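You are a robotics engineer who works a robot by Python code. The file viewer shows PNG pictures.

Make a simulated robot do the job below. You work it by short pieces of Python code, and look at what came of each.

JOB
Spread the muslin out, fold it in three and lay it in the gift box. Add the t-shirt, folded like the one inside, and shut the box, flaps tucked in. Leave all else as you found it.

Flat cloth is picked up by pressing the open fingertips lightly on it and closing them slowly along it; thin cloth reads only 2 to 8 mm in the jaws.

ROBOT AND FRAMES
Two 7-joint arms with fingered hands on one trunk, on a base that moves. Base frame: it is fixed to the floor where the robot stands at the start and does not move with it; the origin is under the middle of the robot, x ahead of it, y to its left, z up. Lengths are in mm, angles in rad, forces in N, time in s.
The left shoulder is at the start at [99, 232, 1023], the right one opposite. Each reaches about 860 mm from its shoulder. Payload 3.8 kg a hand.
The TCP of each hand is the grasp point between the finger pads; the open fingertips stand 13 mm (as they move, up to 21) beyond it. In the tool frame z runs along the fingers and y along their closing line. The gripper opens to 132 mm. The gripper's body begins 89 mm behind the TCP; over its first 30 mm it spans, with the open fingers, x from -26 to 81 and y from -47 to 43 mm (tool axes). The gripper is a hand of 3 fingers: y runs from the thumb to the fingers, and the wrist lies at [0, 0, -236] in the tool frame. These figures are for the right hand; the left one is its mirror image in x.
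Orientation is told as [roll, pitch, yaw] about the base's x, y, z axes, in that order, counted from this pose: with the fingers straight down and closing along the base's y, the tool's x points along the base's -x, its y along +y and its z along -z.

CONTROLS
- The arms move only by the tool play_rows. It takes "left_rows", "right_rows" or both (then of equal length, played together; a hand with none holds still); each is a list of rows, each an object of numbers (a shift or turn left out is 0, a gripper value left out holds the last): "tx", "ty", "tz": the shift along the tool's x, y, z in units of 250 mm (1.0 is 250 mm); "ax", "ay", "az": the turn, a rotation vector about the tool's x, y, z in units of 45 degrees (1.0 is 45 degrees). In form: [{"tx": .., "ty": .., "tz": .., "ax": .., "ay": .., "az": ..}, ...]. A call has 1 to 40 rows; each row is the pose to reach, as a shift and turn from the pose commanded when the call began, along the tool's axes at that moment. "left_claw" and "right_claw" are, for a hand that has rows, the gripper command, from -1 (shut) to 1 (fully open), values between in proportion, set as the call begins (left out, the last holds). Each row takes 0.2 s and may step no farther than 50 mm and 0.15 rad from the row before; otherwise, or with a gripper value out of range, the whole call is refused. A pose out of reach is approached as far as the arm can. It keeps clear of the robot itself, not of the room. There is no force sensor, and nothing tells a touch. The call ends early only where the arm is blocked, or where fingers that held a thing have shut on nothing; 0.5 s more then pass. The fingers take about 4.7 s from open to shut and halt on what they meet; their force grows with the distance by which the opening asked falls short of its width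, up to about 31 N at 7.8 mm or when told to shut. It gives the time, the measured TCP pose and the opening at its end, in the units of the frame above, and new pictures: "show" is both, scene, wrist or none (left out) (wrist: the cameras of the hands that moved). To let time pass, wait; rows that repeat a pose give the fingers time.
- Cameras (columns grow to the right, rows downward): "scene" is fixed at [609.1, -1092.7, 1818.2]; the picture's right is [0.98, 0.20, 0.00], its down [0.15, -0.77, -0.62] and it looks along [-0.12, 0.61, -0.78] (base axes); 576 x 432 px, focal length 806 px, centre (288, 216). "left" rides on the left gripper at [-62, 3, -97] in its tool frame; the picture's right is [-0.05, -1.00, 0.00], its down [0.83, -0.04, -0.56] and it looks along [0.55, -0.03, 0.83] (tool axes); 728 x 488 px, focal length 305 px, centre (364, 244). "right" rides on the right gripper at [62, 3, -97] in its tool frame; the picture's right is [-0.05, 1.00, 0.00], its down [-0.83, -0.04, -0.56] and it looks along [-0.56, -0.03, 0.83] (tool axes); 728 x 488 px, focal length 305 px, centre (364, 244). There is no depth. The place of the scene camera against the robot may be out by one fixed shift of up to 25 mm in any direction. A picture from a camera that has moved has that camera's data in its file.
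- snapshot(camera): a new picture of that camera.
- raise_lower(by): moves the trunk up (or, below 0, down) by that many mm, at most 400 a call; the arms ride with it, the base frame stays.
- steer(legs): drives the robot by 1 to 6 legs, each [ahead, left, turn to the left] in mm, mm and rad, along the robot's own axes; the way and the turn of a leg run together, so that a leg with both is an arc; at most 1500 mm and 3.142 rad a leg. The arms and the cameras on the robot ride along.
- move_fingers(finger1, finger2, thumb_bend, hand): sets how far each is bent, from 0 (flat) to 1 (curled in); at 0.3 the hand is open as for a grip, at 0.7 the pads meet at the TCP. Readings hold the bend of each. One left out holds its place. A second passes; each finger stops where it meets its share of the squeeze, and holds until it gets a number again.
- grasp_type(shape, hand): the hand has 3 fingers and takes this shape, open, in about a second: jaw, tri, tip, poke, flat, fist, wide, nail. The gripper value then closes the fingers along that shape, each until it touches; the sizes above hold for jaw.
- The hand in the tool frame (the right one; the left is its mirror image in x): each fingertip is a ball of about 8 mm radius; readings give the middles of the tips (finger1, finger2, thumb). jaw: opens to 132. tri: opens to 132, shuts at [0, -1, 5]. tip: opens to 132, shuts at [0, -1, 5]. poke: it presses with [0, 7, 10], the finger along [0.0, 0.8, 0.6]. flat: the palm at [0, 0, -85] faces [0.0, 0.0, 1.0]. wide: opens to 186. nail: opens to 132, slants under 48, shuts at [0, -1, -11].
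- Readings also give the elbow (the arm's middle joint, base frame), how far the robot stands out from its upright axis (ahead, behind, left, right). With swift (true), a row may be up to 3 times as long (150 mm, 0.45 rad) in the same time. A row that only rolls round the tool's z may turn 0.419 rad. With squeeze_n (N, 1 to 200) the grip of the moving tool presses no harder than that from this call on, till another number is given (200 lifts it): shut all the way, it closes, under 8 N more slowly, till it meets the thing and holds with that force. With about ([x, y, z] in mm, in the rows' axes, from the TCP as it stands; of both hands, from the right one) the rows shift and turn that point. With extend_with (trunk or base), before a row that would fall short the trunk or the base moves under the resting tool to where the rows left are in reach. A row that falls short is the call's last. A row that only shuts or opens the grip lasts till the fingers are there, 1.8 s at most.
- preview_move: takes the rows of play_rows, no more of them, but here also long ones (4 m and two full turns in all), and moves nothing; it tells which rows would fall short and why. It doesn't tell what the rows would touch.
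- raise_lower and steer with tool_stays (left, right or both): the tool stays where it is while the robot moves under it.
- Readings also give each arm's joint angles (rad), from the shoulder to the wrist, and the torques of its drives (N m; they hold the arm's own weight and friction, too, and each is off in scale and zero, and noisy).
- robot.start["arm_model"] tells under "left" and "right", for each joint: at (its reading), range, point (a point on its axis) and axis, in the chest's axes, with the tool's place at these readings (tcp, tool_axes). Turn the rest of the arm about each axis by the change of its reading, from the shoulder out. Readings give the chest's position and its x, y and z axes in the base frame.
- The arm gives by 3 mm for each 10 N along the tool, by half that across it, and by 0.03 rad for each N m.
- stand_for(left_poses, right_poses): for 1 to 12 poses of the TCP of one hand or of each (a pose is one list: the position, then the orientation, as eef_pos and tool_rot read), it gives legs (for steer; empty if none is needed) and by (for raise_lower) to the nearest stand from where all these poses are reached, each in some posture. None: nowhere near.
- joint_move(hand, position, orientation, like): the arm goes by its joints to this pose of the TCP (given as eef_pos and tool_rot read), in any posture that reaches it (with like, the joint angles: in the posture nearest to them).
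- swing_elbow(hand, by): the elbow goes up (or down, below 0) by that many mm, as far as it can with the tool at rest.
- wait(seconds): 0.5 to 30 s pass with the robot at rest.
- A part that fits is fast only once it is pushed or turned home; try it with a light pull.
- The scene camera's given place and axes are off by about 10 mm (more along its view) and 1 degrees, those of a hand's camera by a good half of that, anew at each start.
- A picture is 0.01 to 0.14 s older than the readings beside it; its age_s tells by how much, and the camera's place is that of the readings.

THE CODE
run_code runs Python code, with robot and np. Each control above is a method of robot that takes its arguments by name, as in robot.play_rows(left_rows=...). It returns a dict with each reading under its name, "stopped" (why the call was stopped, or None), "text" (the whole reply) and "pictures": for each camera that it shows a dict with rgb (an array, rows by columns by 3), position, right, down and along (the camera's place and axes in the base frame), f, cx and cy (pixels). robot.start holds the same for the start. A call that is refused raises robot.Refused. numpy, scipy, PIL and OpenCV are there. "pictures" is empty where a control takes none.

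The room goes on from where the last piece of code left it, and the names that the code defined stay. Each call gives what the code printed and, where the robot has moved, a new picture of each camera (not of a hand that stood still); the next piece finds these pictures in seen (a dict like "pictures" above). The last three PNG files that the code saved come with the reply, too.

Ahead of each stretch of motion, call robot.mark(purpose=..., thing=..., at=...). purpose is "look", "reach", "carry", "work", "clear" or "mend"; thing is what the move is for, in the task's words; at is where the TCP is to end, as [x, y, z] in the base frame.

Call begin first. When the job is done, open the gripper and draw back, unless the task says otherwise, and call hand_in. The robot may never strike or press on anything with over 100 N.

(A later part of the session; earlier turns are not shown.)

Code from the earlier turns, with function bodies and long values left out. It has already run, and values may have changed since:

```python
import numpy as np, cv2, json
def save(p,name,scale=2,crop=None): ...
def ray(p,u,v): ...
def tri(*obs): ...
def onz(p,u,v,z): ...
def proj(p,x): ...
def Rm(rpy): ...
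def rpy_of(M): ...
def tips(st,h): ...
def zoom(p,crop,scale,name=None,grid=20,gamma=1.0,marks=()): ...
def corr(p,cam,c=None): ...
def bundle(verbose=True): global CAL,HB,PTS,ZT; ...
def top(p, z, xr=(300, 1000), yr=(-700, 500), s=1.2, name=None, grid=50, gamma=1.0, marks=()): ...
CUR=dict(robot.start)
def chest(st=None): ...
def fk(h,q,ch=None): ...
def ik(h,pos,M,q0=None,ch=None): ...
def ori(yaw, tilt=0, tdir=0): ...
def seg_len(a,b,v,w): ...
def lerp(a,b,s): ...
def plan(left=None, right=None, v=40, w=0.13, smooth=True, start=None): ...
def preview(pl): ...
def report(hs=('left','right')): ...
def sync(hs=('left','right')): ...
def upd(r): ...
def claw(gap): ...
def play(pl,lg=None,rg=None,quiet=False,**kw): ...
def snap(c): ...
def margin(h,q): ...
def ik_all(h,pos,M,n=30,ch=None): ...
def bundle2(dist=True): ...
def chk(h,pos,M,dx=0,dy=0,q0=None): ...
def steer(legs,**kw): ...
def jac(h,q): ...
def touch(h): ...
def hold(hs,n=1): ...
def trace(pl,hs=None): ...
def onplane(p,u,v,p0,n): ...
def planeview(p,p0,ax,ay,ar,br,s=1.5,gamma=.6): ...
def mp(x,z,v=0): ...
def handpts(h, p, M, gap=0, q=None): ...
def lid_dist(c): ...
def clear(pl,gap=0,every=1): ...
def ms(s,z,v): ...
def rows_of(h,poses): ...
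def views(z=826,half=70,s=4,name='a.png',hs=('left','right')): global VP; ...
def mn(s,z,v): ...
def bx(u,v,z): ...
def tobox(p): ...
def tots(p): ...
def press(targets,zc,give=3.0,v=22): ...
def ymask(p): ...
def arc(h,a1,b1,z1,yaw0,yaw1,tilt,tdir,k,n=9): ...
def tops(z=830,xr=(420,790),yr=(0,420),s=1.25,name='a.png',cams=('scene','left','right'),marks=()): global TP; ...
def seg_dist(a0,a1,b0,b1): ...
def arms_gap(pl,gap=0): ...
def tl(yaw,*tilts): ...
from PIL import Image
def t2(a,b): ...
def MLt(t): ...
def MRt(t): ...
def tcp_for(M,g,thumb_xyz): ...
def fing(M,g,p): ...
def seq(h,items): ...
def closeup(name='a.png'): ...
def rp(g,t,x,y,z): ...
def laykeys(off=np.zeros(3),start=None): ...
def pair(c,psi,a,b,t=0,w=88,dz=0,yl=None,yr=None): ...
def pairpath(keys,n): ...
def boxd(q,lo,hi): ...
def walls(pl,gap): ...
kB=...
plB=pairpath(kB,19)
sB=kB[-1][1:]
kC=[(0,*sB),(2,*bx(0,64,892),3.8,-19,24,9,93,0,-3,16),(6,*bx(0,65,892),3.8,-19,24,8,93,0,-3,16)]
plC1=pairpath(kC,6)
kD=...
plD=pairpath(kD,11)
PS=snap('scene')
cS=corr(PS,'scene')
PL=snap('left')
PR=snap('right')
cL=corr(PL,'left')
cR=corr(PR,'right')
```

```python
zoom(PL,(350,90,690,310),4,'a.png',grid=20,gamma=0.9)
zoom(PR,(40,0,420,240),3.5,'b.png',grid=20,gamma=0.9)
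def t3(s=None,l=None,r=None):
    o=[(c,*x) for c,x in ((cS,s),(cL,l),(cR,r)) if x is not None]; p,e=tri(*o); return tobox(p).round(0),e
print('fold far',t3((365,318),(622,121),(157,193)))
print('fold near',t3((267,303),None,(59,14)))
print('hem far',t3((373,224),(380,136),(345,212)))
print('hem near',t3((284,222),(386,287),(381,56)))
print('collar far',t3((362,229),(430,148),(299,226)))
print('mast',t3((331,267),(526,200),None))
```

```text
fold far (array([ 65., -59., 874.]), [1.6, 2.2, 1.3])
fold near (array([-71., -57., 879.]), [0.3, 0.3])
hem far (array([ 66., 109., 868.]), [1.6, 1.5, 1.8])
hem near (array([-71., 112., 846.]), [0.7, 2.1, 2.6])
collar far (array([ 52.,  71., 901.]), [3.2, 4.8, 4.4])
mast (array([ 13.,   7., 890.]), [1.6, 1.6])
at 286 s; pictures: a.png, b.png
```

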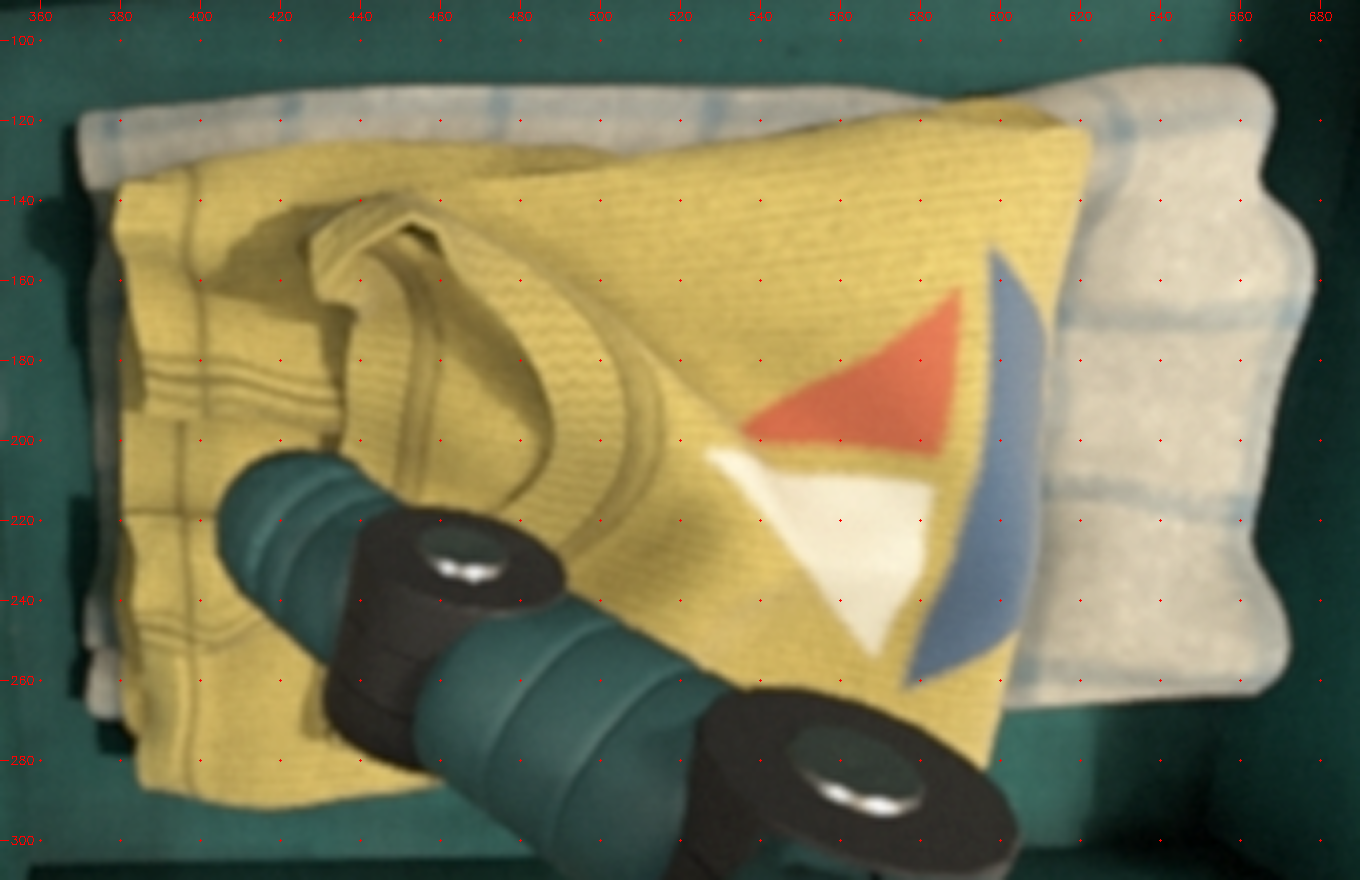

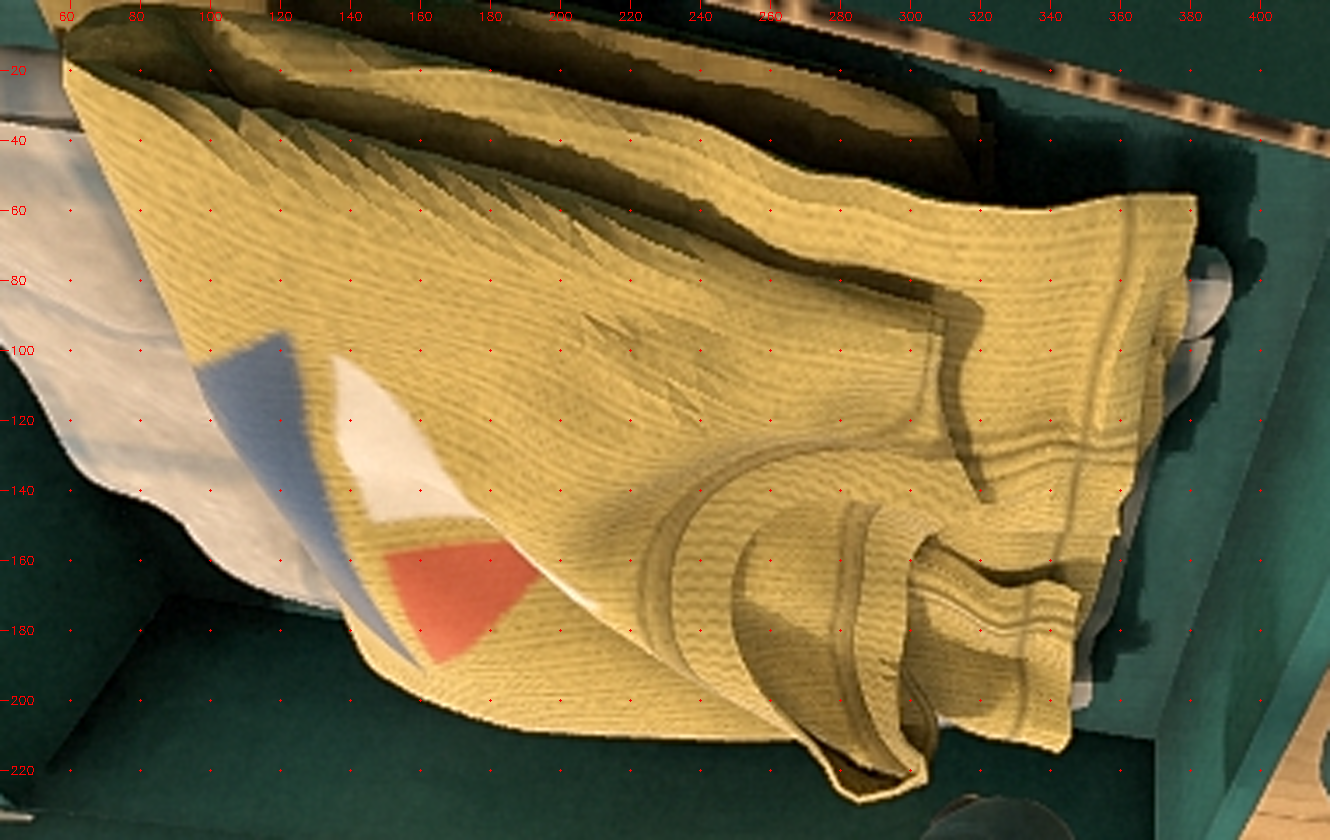

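```python
P0=robot.start['pictures']['scene']
a=Image.fromarray(P0['rgb'][200:370,245:405]).resize((800,850),Image.LANCZOS); b=Image.fromarray(PS['rgb'][200:370,245:405]).resize((800,850),Image.LANCZOS)
Image.fromarray(np.hstack([np.array(a),np.array(b)])).save('a.png')
print('near shoulder',t3((294,235),(432,277),(306,87)))
print('near collar tip',t3((309,227),None,(321,143)))
print('front neck low',t3((328,262),(515,200),(222,170)))
print('far collar top',t3((364,234),(452,140),(285,227)))
print('far collar tip',t3((358,229),(428,152),(303,221)))
zoom(PR,(220,130,360,240),8,'b.png',grid=10,gamma=0.8)
```

```text
near shoulder (array([-52.,  69., 870.]), [2.8, 2.8, 5.1])
near collar tip (array([-28.,  77., 887.]), [0.6, 0.6])
front neck low (array([ 10.,  12., 890.]), [4.3, 5.3, 3.5])
far collar top (array([ 56.,  59., 903.]), [3.8, 4.3, 4.2])
far collar tip (array([ 49.,  73., 898.]), [4.8, 5.6, 3.4])
at 286 s; pictures: a.png, b.png
```

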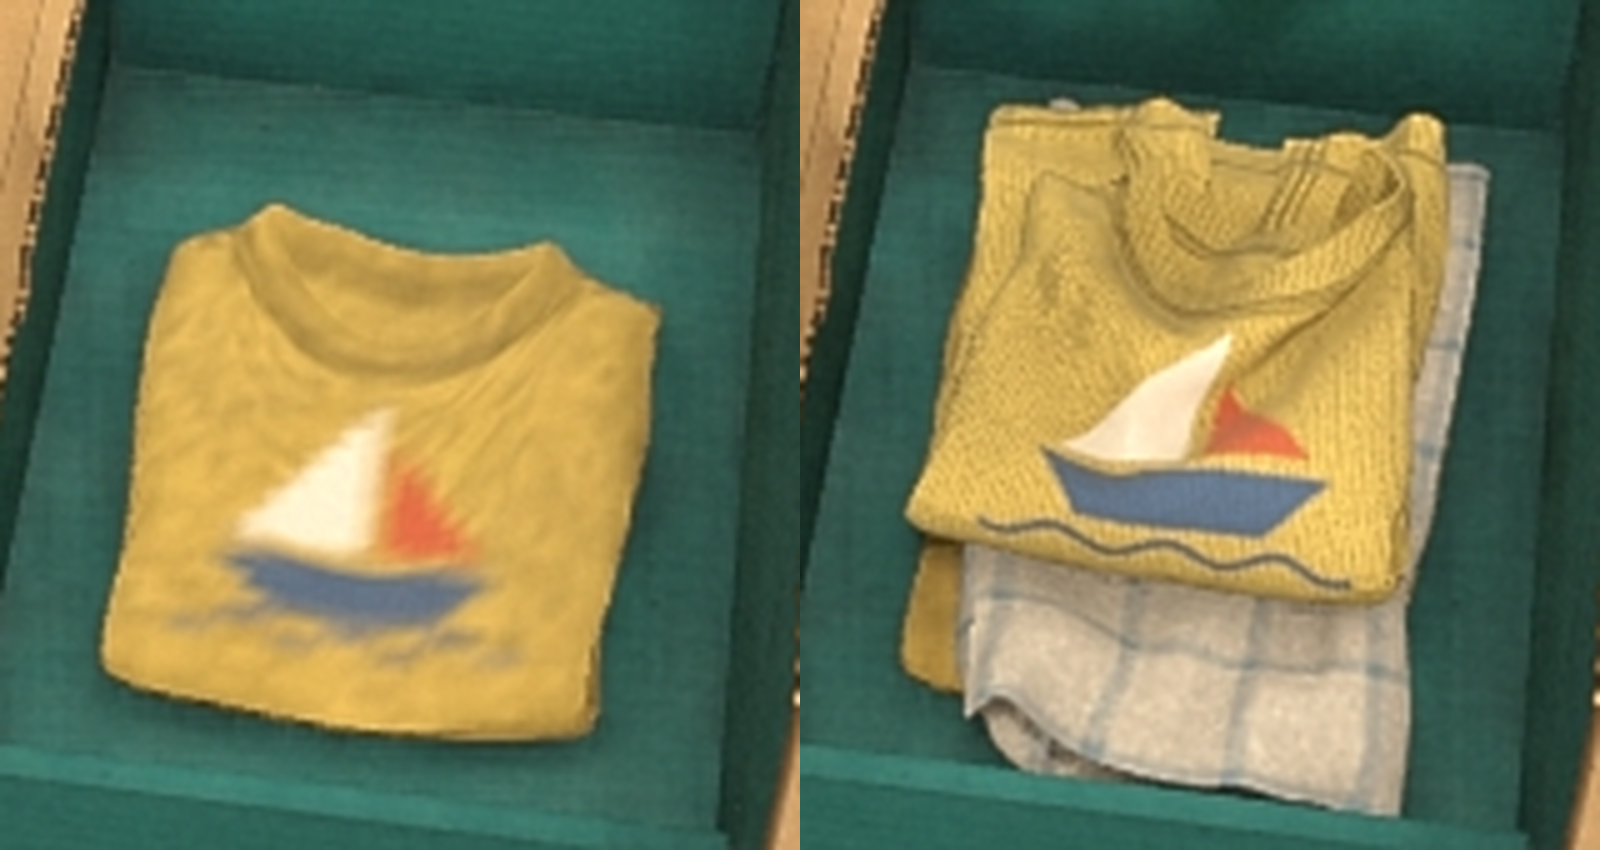

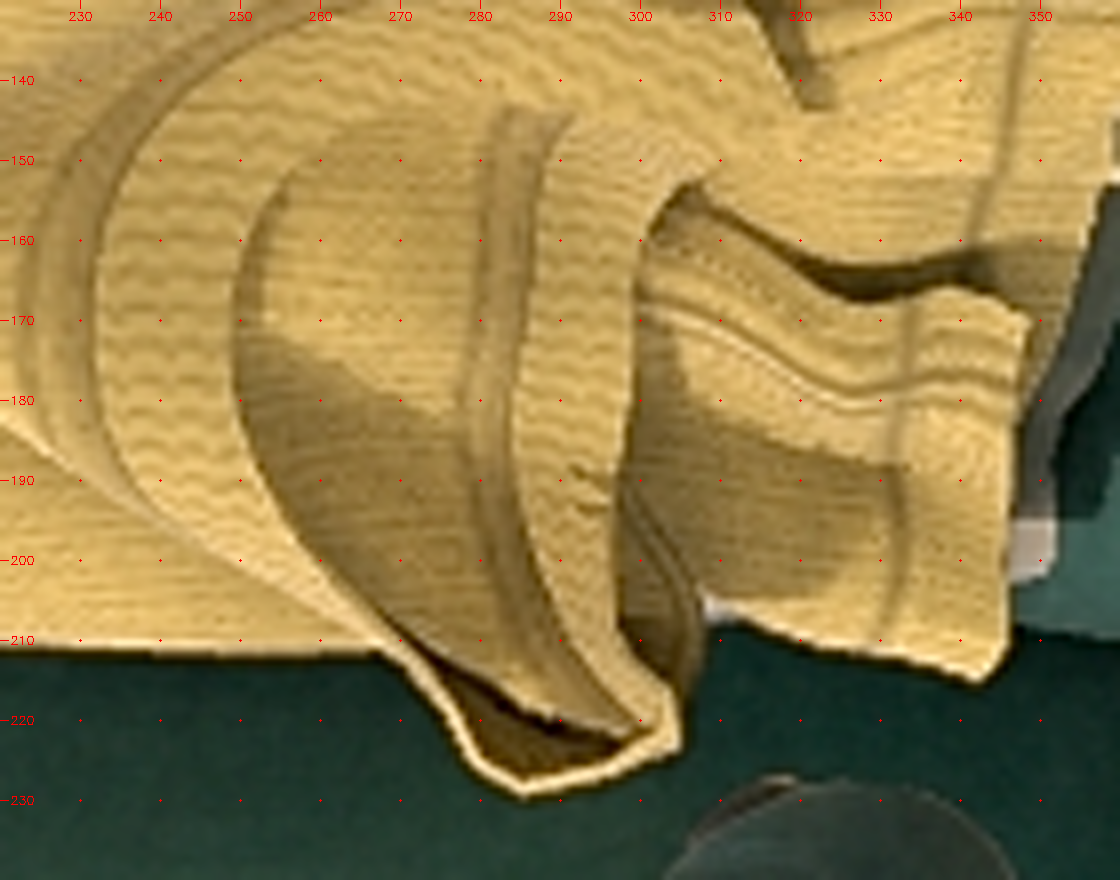

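```python
for n,l,r in [('far collar tip',(428,152),(304,222)),('far band top',(452,141),(285,228)),('junction',(438,166),(297,208)),('back neck',(435,200),(299,175)),('front neck inner',(488,197),(249,172)),
              ('near shoulder corner',(431,277),(306,87)),('hem seam far',(401,184),(333,179)),('hem seam near',(395,249),(348,127)),('hem far corner',(380,136),(344,214)),('hem near corner',(386,287),(381,56)),
              ('mast',(526,202),(211,175)),('red top',(535,198),(194,165)),('red far',(590,162),(163,189)),('white near',(569,254),(135,102)),('hull near',(576,262),(121,95))]:
    print(n,t3(None,l,r))
print(tobox(cL['position']),tobox(cR['position']))
print('near tip',t3((309,227),None,(321,143)),'near seam',t3((308,236),None,(306,125)))
zoom(PS,(270,210,390,290),10,'a.png',grid=10)
```

```text
far collar tip (array([ 54.,  73., 894.]), [2.4, 2.4])
far band top (array([ 59.,  58., 899.]), [2.4, 2.4])
junction (array([ 43.,  66., 888.]), [2.2, 2.2])
back neck (array([ 17.,  66., 876.]), [3.0, 3.0])
front neck inner (array([ 17.,  28., 880.]), [2.5, 2.5])
near shoulder corner (array([-53.,  68., 867.]), [4.1, 4.1])
hem seam far (array([ 29.,  93., 861.]), [1.8, 1.8])
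hem seam near (array([-26.,  99., 863.]), [3.6, 3.6])
hem far corner (array([ 68., 108., 868.]), [1.1, 1.1])
hem near corner (array([-71., 111., 845.]), [2.3, 2.3])
mast (array([ 13.,   4., 892.]), [2.9, 2.9])
red top (array([ 14.,  -8., 884.]), [5.1, 5.1])
red far (array([ 38., -36., 891.]), [3.0, 3.0])
white near (array([-31., -33., 883.]), [2.7, 2.7])
hull near (array([-37., -37., 886.]), [2.7, 2.7])
[  58.    97.  1118.7] [-164.5   80.2 1057.3]
near tip (array([-28.,  77., 887.]), [0.6, 0.6]) near seam (array([-29.,  67., 876.]), [1.5, 1.5])
at 286 s; pictures: a.png
```

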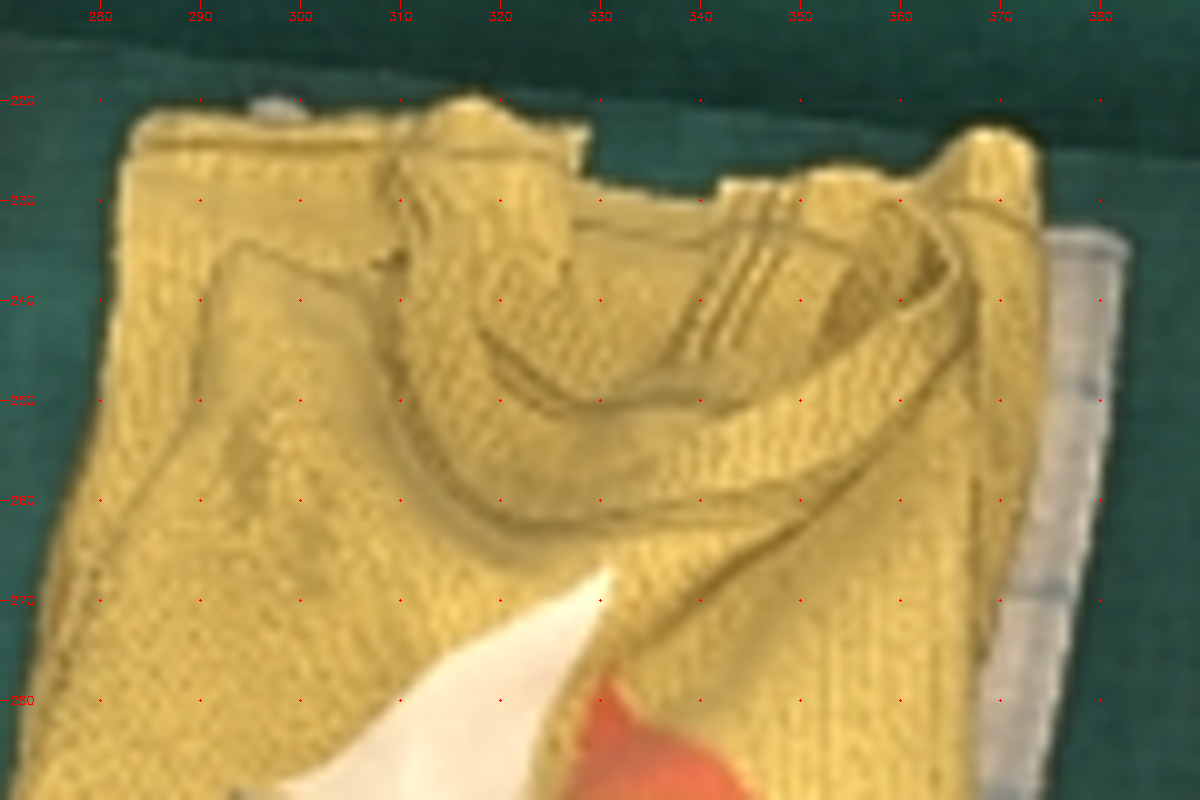

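```python
sD=kD[-1][1:]
kE=[(0,*sD),(4,*bx(-4,72,935),3.8,-16,29,0,84,6,-3,16),(7,*bx(1,66,892),3.8,-15.5,29,0,79,9,-3,16),(9,*bx(1,66,881),3.8,-15.5,29,0,79,9,-3,16)]
plE=pairpath(kE,9)
kF=[(0,*kE[-1][1:]),(3,*bx(-1,74,897),3.8,-15,27,-4,82,4,-3,16),(6,*bx(-5,95,901),3.8,-13,24,-12,85,2,-3,16),(9,*bx(-11,105,897),3.8,-11,21,-16,86,0,-3,16)]
plF=pairpath(kF,9)
for pl,g in ((plE,24),(plF,6),({h:plF[h][-1:] for h in plF},20)):
    walls(pl,g); clear(pl,g); arms_gap(pl,g)
r=preview({h:plE[h]+plF[h] for h in plE})
```

```text
left wall (np.float64(14.0), 'left', 8, 2) lowest 870
right wall (np.float64(7.8), 'left', 8, 7) lowest 856
left lid clearance (np.float64(11.6), 8, 20) lowest non-tip 884 q end [ 1.92  0.79 -1.47  1.64 -1.75  1.35 -0.29] err 0.0
right lid clearance (np.float64(127.0), 6, 5) lowest non-tip 866 q end [ 1.73  0.51 -1.27  1.89 -2.23  1.63  2.98] err 0.0
hand gap (31, 0, 18, 17) forearm axes 121 {'left': array([ 1.92,  0.79, -1.47,  1.64, -1.75,  1.35, -0.29]), 'right': array([ 1.73,  0.51, -1.27,  1.89, -2.23,  1.63,  2.98])}
left wall (np.float64(3.0), 'left', 8, 1) lowest 876
right wall (np.float64(1.0), 'left', 8, 1) lowest 866
left lid clearance (np.float64(9.4), 5, 20) lowest non-tip 889 q end [ 1.99  0.72 -1.54  1.54 -1.67  1.59 -0.37] err 0.0
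right lid clearance (np.float64(126.3), 0, 5) lowest non-tip 876 q end [ 1.65  0.54 -1.11  1.9  -2.11  1.47  2.97] err 0.0
hand gap (30, 8, 18, 17) forearm axes 119 {'left': array([ 1.99,  0.72, -1.54,  1.54, -1.67,  1.59, -0.37]), 'right': array([ 1.65,  0.54, -1.11,  1.9 , -2.11,  1.47,  2.97])}
left wall (np.float64(2.3), 'left', 0, 1) lowest 879
right wall (np.float64(-3.0), 'left', 0, 1) lowest 881
left lid clearance (np.float64(10.9), 0, 20) lowest non-tip 887 q end [ 1.99  0.72 -1.54  1.54 -1.67  1.59 -0.37] err 0.0
right lid clearance (np.float64(142.3), 0, 5) lowest non-tip 890 q end [ 1.67  0.55 -1.13  1.91 -2.1   1.46  2.98] err 0.0
hand gap (30, 0, 18, 17) forearm axes 119 {'left': array([ 1.99,  0.72, -1.54,  1.54, -1.67,  1.59, -0.37]), 'right': array([ 1.67,  0.55, -1.13,  1.91, -2.1 ,  1.46,  2.98])}
{'left': 18, 'right': 18} every row is in reach
left fingertips at the last pose, as now bent (base frame): [[565.0, -311.0, 900.0], [542.0, -308.0, 896.0], [551.0, -347.0, 887.0]]
right fingertips at the last pose, as now bent (base frame): [[452.0, -317.0, 892.0], [473.0, -312.0, 901.0], [473.0, -354.0, 889.0]]
at 286 s; pictures: scene
```

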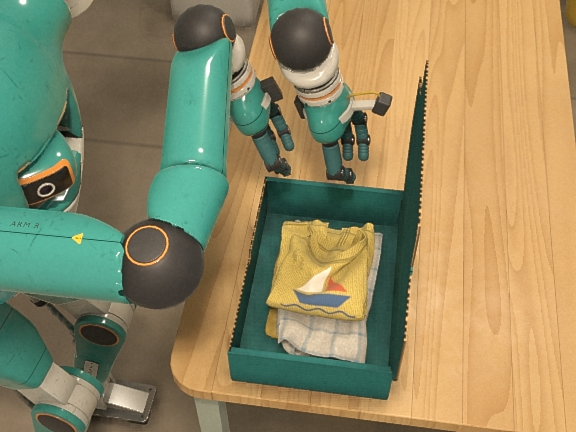

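```python
kE=[(0,*sD),(4,*bx(-4,72,935),3.8,-16,25,0,84,6,-3,16),(7,*bx(1,66,893),3.8,-15.5,25,0,79,8,-3,16),(9,*bx(1,66,882),3.8,-15.5,25,0,79,8,-3,16)]
plE=pairpath(kE,9); arms_gap(plE,24); walls(plE,24)
robot.mark(purpose="mend",thing="t-shirt",at=list(plE['left'][-1][0].round(0)))
play(plE,lg=24,rg=24)
for h in ('left','right'): print(h,np.round([tobox(q) for q in tips(CUR,h)],0).tolist())
def look3():
    global PS,PL,PR,cS,cL,cR
    PS=snap('scene'); cS=corr(PS,'scene'); PL=snap('left'); PR=snap('right'); cL=corr(PL,'left'); cR=corr(PR,'right')
look3(); zoom(PS,(250,180,410,340),6,'b.png',grid=20); closeup()
```

```text
hand gap (22, 8, 19, 19) forearm axes 113 {'left': array([ 1.92,  0.79, -1.47,  1.64, -1.75,  1.35, -0.29]), 'right': array([ 1.77,  0.52, -1.28,  1.85, -2.12,  1.59,  2.96])}
left wall (np.float64(14.4), 'left', 8, 2) lowest 871
right wall (np.float64(8.9), 'left', 8, 7) lowest 859
left [ 563.3 -367.5  886.1] d [0.5 0.4 0.1] rot [  1.8 -15.6  -2.9] dr [-0.1 -0.2  0.4] gap 24.2 bend [0.63, 0.63, 0.63] q [ 1.92  0.79 -1.48  1.65 -1.75  1.34 -0.28] elb [388.1, -98.0, 1162.1]
right [ 483.7 -373.1  878.4] d [-0.3 -0.   0.4] rot [ -5.6 -24.2  17. ] dr [-0.1  0.2 -0.2] gap 24.4 bend [0.62, 0.62, 0.63] q [ 1.78  0.52 -1.29  1.84 -2.11  1.58  2.96] elb [385.0, -678.2, 1096.0]
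left [[56.0, 84.0, 885.0], [33.0, 88.0, 878.0], [40.0, 46.0, 881.0]]
right [[-51.0, 84.0, 867.0], [-30.0, 89.0, 877.0], [-33.0, 45.0, 877.0]]
at 289 s; pictures: scene, right, left, b.png, a.png
```

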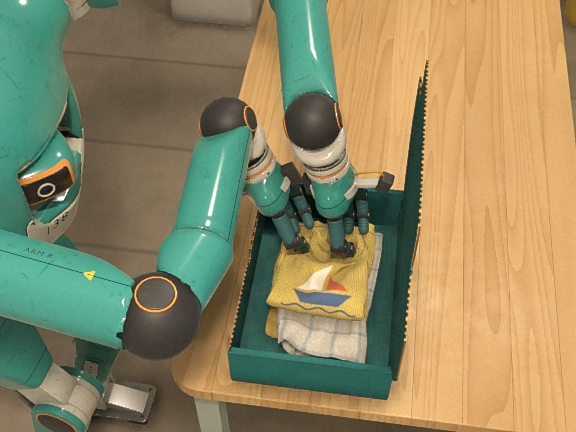

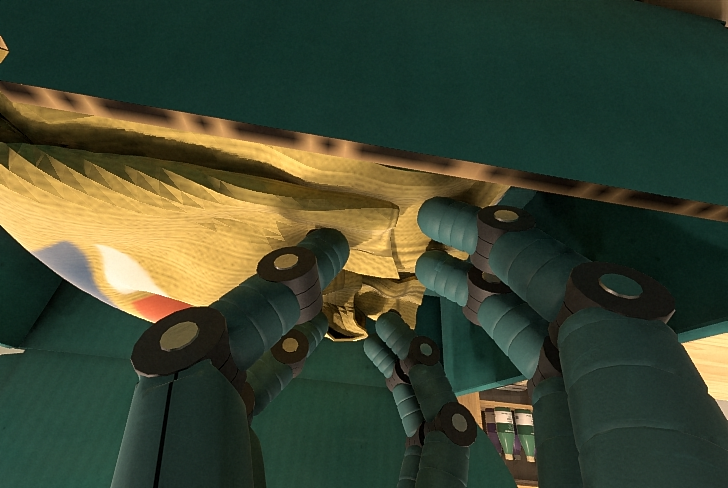

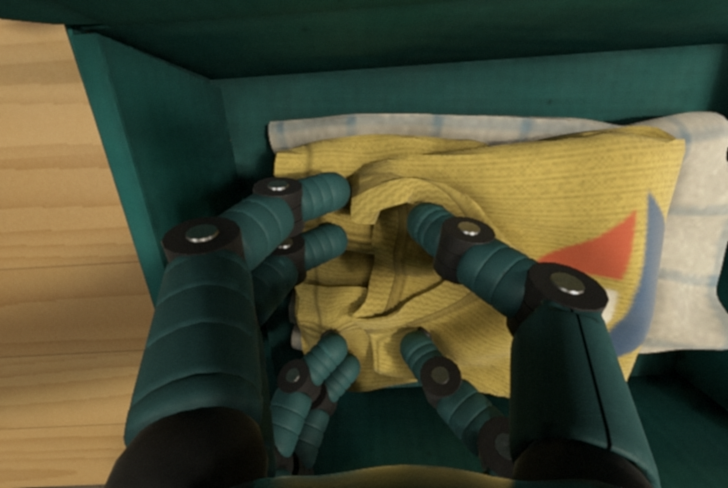

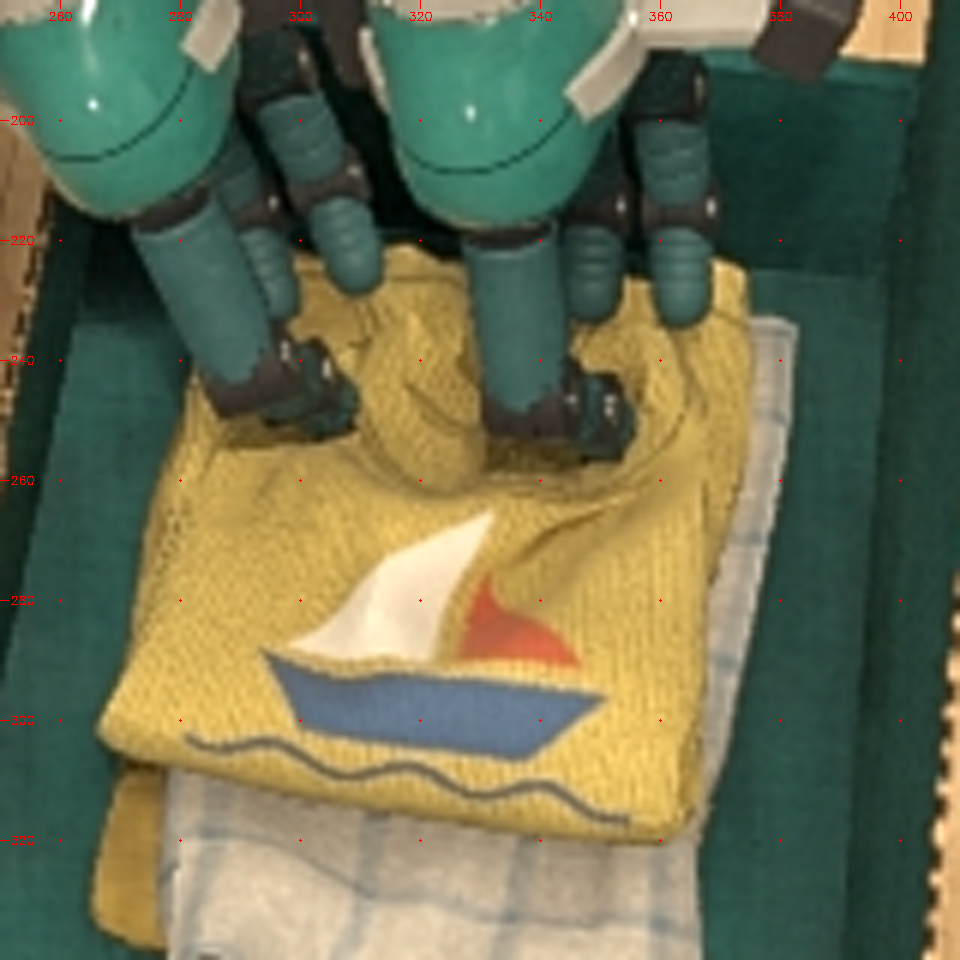

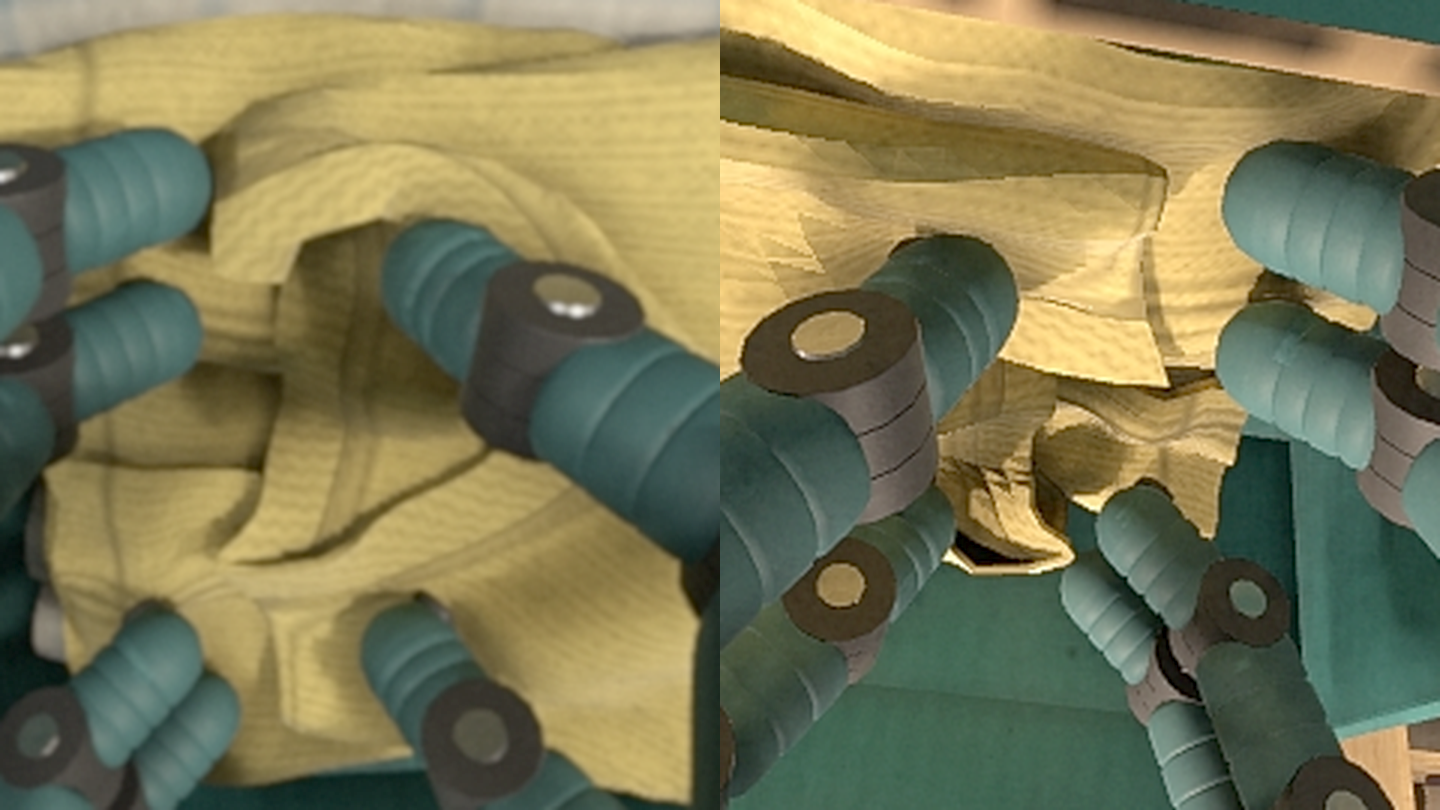

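```python
kG=[(0,*kE[-1][1:]),(2,*bx(1,64,880),3.8,-15.5,25,0,79,4,-3,16),(7,*bx(1,63,880),3.8,-15.5,25,0,79,4,-3,16)]
play(pairpath(kG,7),lg=0,rg=0)
kH=[(0,*kG[-1][1:]),(3,*bx(0,70,898),3.8,-15,24,-4,80,3,-3,16)]
play(pairpath(kH,3))
look3(); zoom(PS,(250,180,410,340),6,'b.png',grid=20); closeup()
```

```text
left [ 562.5 -370.3  882.2] d [-0.5  0.6  0.2] rot [  1.8 -15.6  -3. ] dr [-0.1 -0.2  0.3] gap 0.0 bend [0.71, 0.74, 0.7] q [ 1.92  0.78 -1.48  1.64 -1.76  1.34 -0.27] elb [388.1, -101.0, 1160.0]
right [ 484.  -376.3  878.2] d [-0.2 -0.2  0.2] rot [ -5.6 -24.2  17. ] dr [-0.1  0.2 -0.2] gap 0.0 bend [0.7, 0.74, 0.7] q [ 1.78  0.53 -1.29  1.85 -2.11  1.58  2.96] elb [384.9, -681.1, 1095.9]
left [ 561.9 -363.   899.9] d [-0.2  0.9  0.4] rot [  5.9 -14.4  -4.2] dr [-0.  -0.   0.1] gap 0.0 bend [0.71, 0.75, 0.7] q [ 1.96  0.77 -1.48  1.62 -1.72  1.42 -0.31] elb [388.9, -110.0, 1171.9]
right [ 482.1 -369.3  897.2] d [-0.1 -0.1  0.7] rot [ -1.1 -24.3  15.3] dr [ 0.  -0.  -0.1] gap 0.0 bend [0.7, 0.74, 0.7] q [ 1.78  0.56 -1.23  1.87 -2.08  1.56  2.96] elb [383.9, -689.0, 1100.0]
at 292 s; pictures: scene, right, left, b.png, a.png
```

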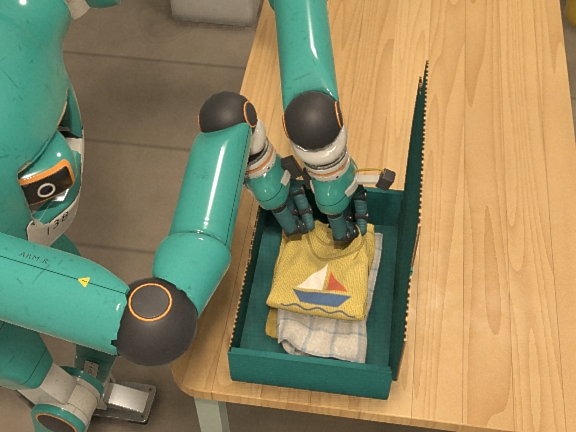

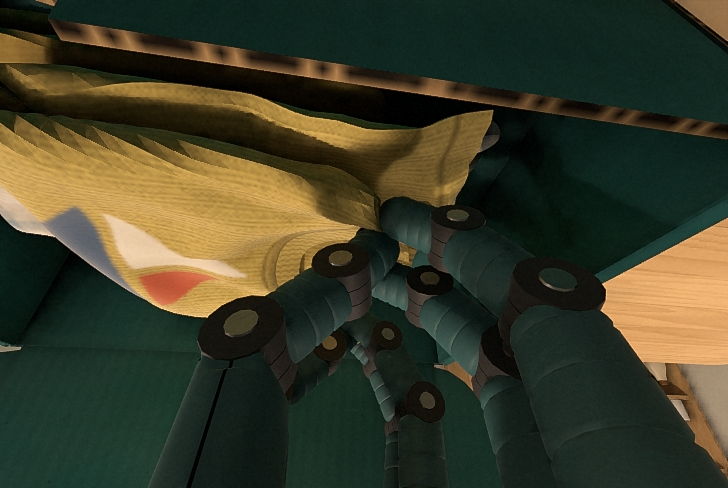

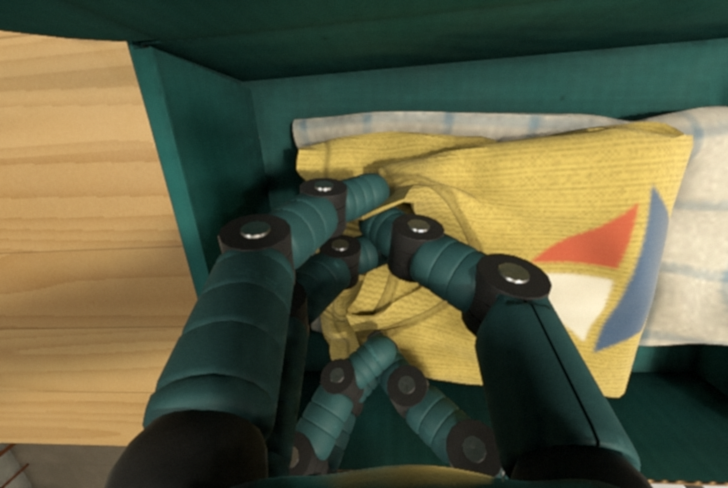

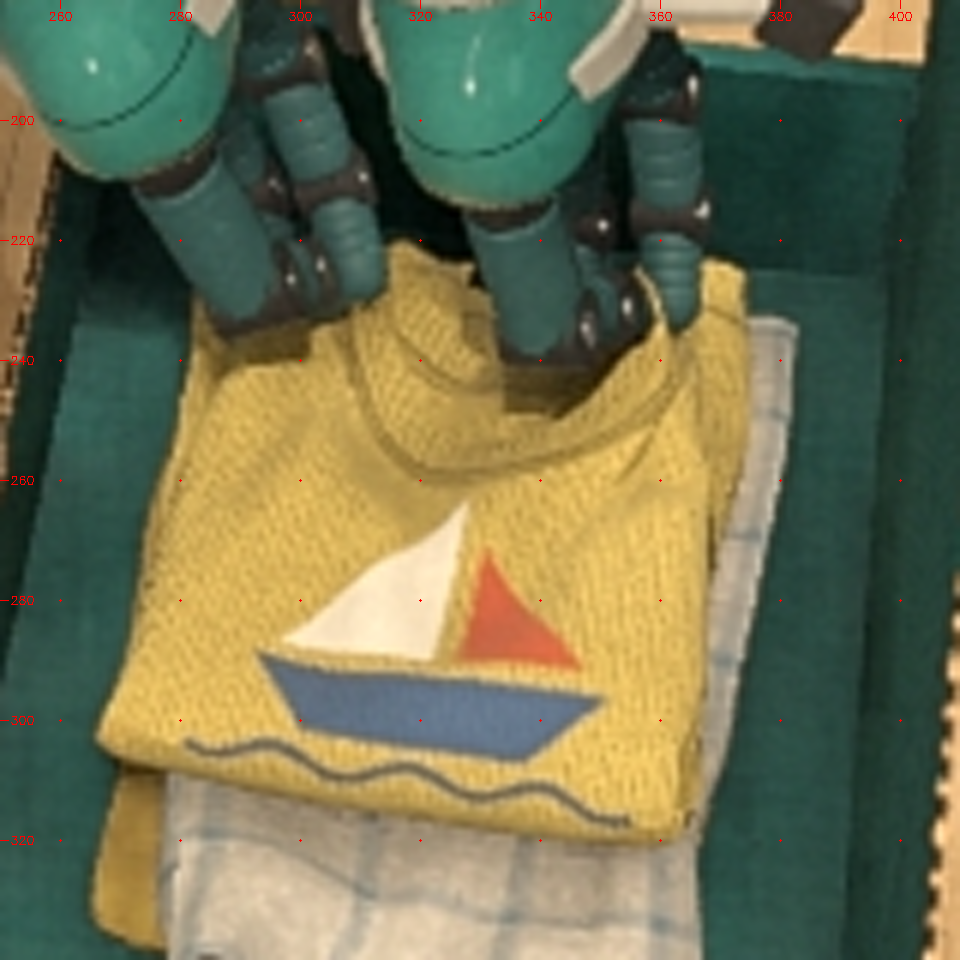

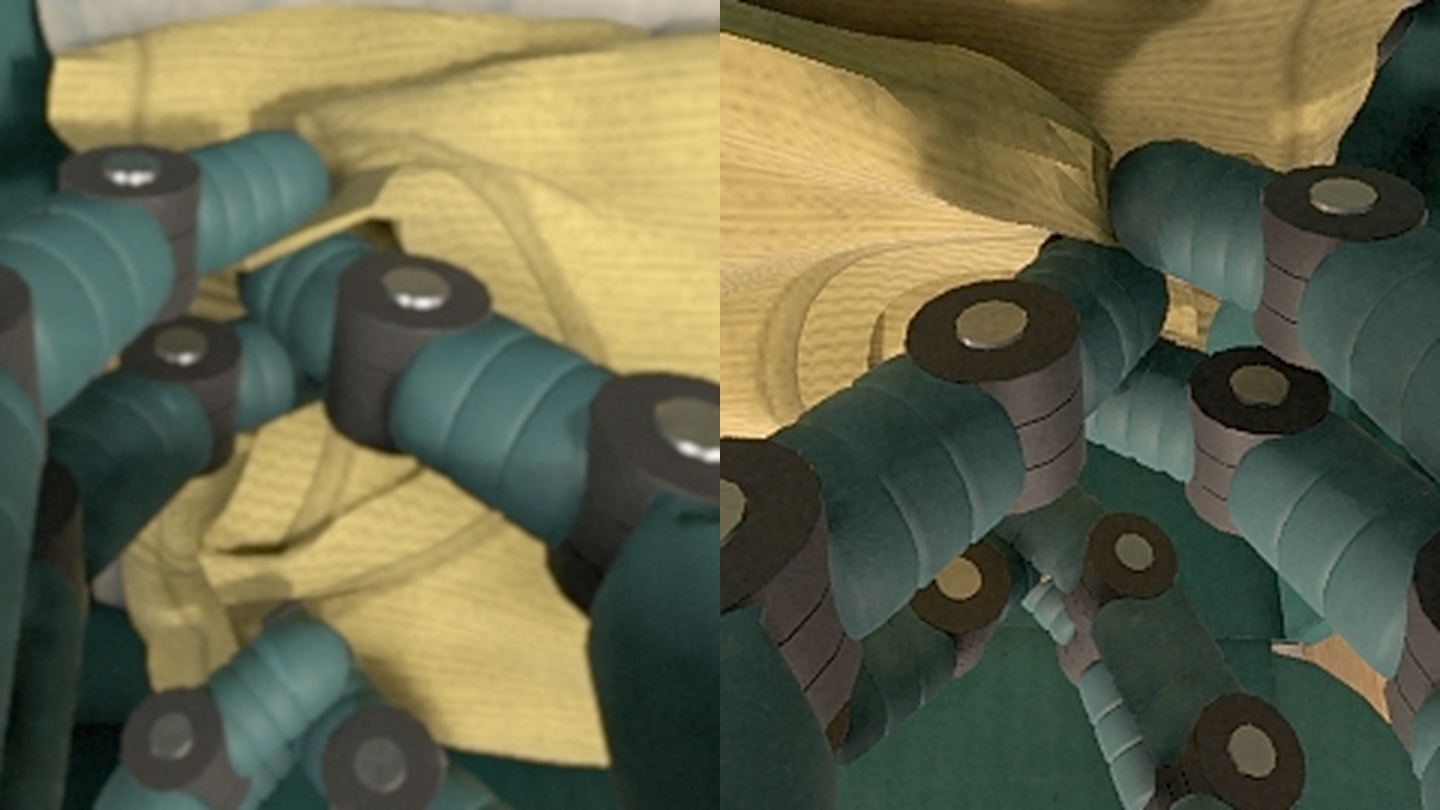

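```python
zoom(PL,(290,130,500,400),4,'a.png',grid=20,gamma=0.8)
zoom(PR,(240,110,500,340),4.5,'b.png',grid=20,gamma=0.6)
for h in ('left','right'):
    T=tips(CUR,h); print(h,np.round([tobox(q) for q in T],0).tolist(),[np.round(proj(cL,q)).tolist() for q in T],[np.round(proj(cR,q)).tolist() for q in T])
print('front neck',t3((326,258),(486,255),(262,262)))
print('mast',t3((328,264),(523,272),(246,277)))
```

```text
left [[53.0, 73.0, 897.0], [29.0, 70.0, 894.0], [41.0, 70.0, 897.0]] [[370.0, 191.0], [382.0, 245.0], [380.0, 220.0]] [[359.0, 331.0], [358.0, 312.0], [356.0, 323.0]]
right [[-48.0, 75.0, 886.0], [-28.0, 70.0, 899.0], [-38.0, 67.0, 894.0]] [[381.0, 376.0], [388.0, 362.0], [395.0, 371.0]] [[399.0, 218.0], [376.0, 275.0], [374.0, 250.0]]
front neck (array([  8.,  22., 880.]), [8.4, 7.7, 4.3])
mast (array([  9.,  11., 888.]), [3.0, 3.6, 1.7])
at 292 s; pictures: a.png, b.png
```

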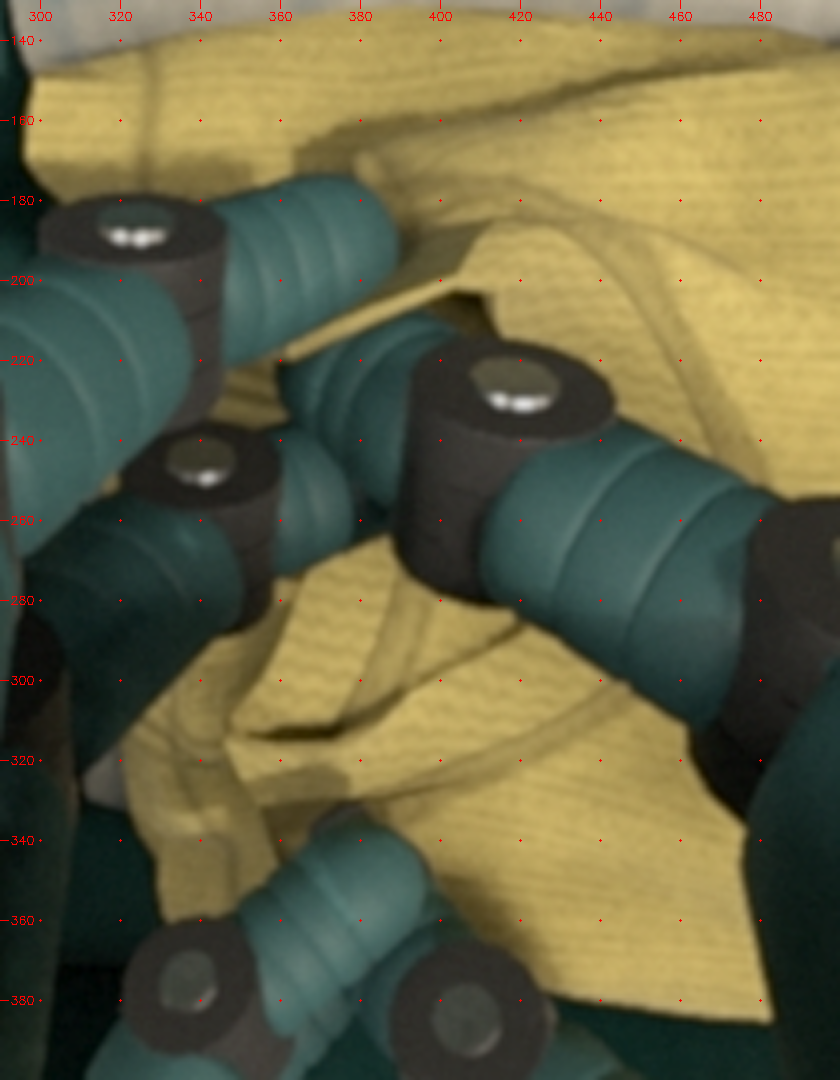

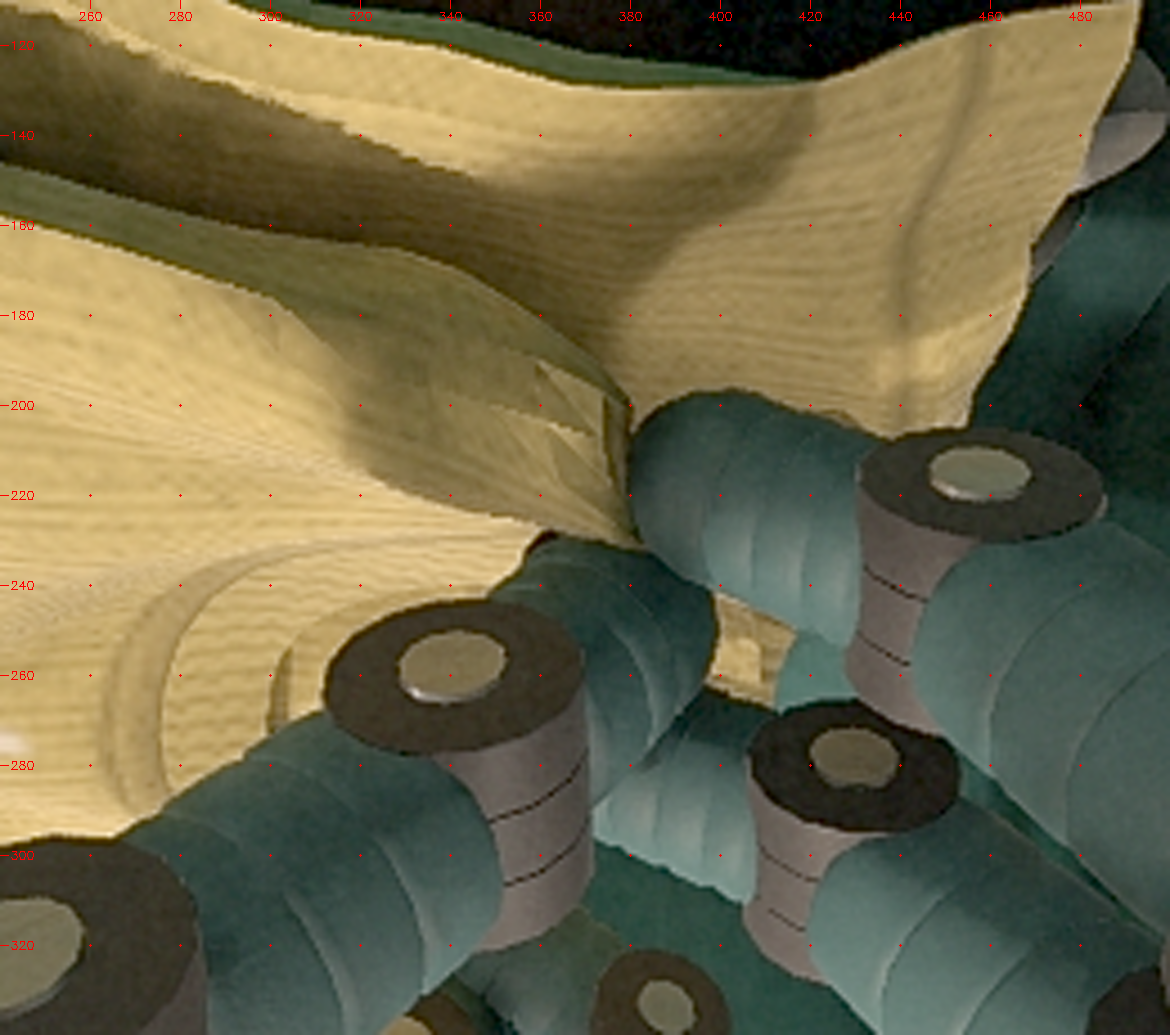

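```python
for z in (860,867,875,882):
    print(z,np.round(proj(cR,bx(-53,68,z))),np.round(proj(cL,bx(-53,68,z))),' tip',np.round(proj(cL,bx(-28,77,z))),np.round(proj(cR,bx(-28,77,z))),np.round(proj(cS,bx(-28,77,z))))
for z in (865,870,875,880,885,890): print(z,tobox(onz(cR,378,200,z)).round(0),tobox(onz(cL,347,315,z)).round(0),tobox(onz(cL,381,170,z)).round(0))
print(t3((316,222),(347,315),None))
zoom(PS,(275,205,385,275),11,'a.png',grid=10)
```

```text
860 [381. 156.] [394. 351.]  tip [377. 316.] [390. 199.] [309. 238.]
867 [381. 168.] [394. 359.]  tip [377. 323.] [391. 212.] [309. 235.]
875 [382. 184.] [394. 368.]  tip [376. 332.] [392. 226.] [309. 232.]
882 [382. 199.] [395. 377.]  tip [375. 340.] [392. 240.] [309. 229.]
865 [-33.  70. 865.] [-23.  94. 865.] [ 58.  69. 865.]
870 [-38.  69. 870.] [-20.  93. 870.] [ 58.  69. 870.]
875 [-44.  68. 875.] [-17.  92. 875.] [ 59.  69. 875.]
880 [-50.  67. 880.] [-14.  91. 880.] [ 59.  69. 880.]
885 [-56.  66. 885.] [-11.  90. 885.] [ 60.  69. 885.]
890 [-62.  65. 890.] [ -8.  89. 890.] [ 60.  69. 890.]
(array([-18.,  93., 876.]), [2.4, 2.4])
at 292 s; pictures: a.png
```

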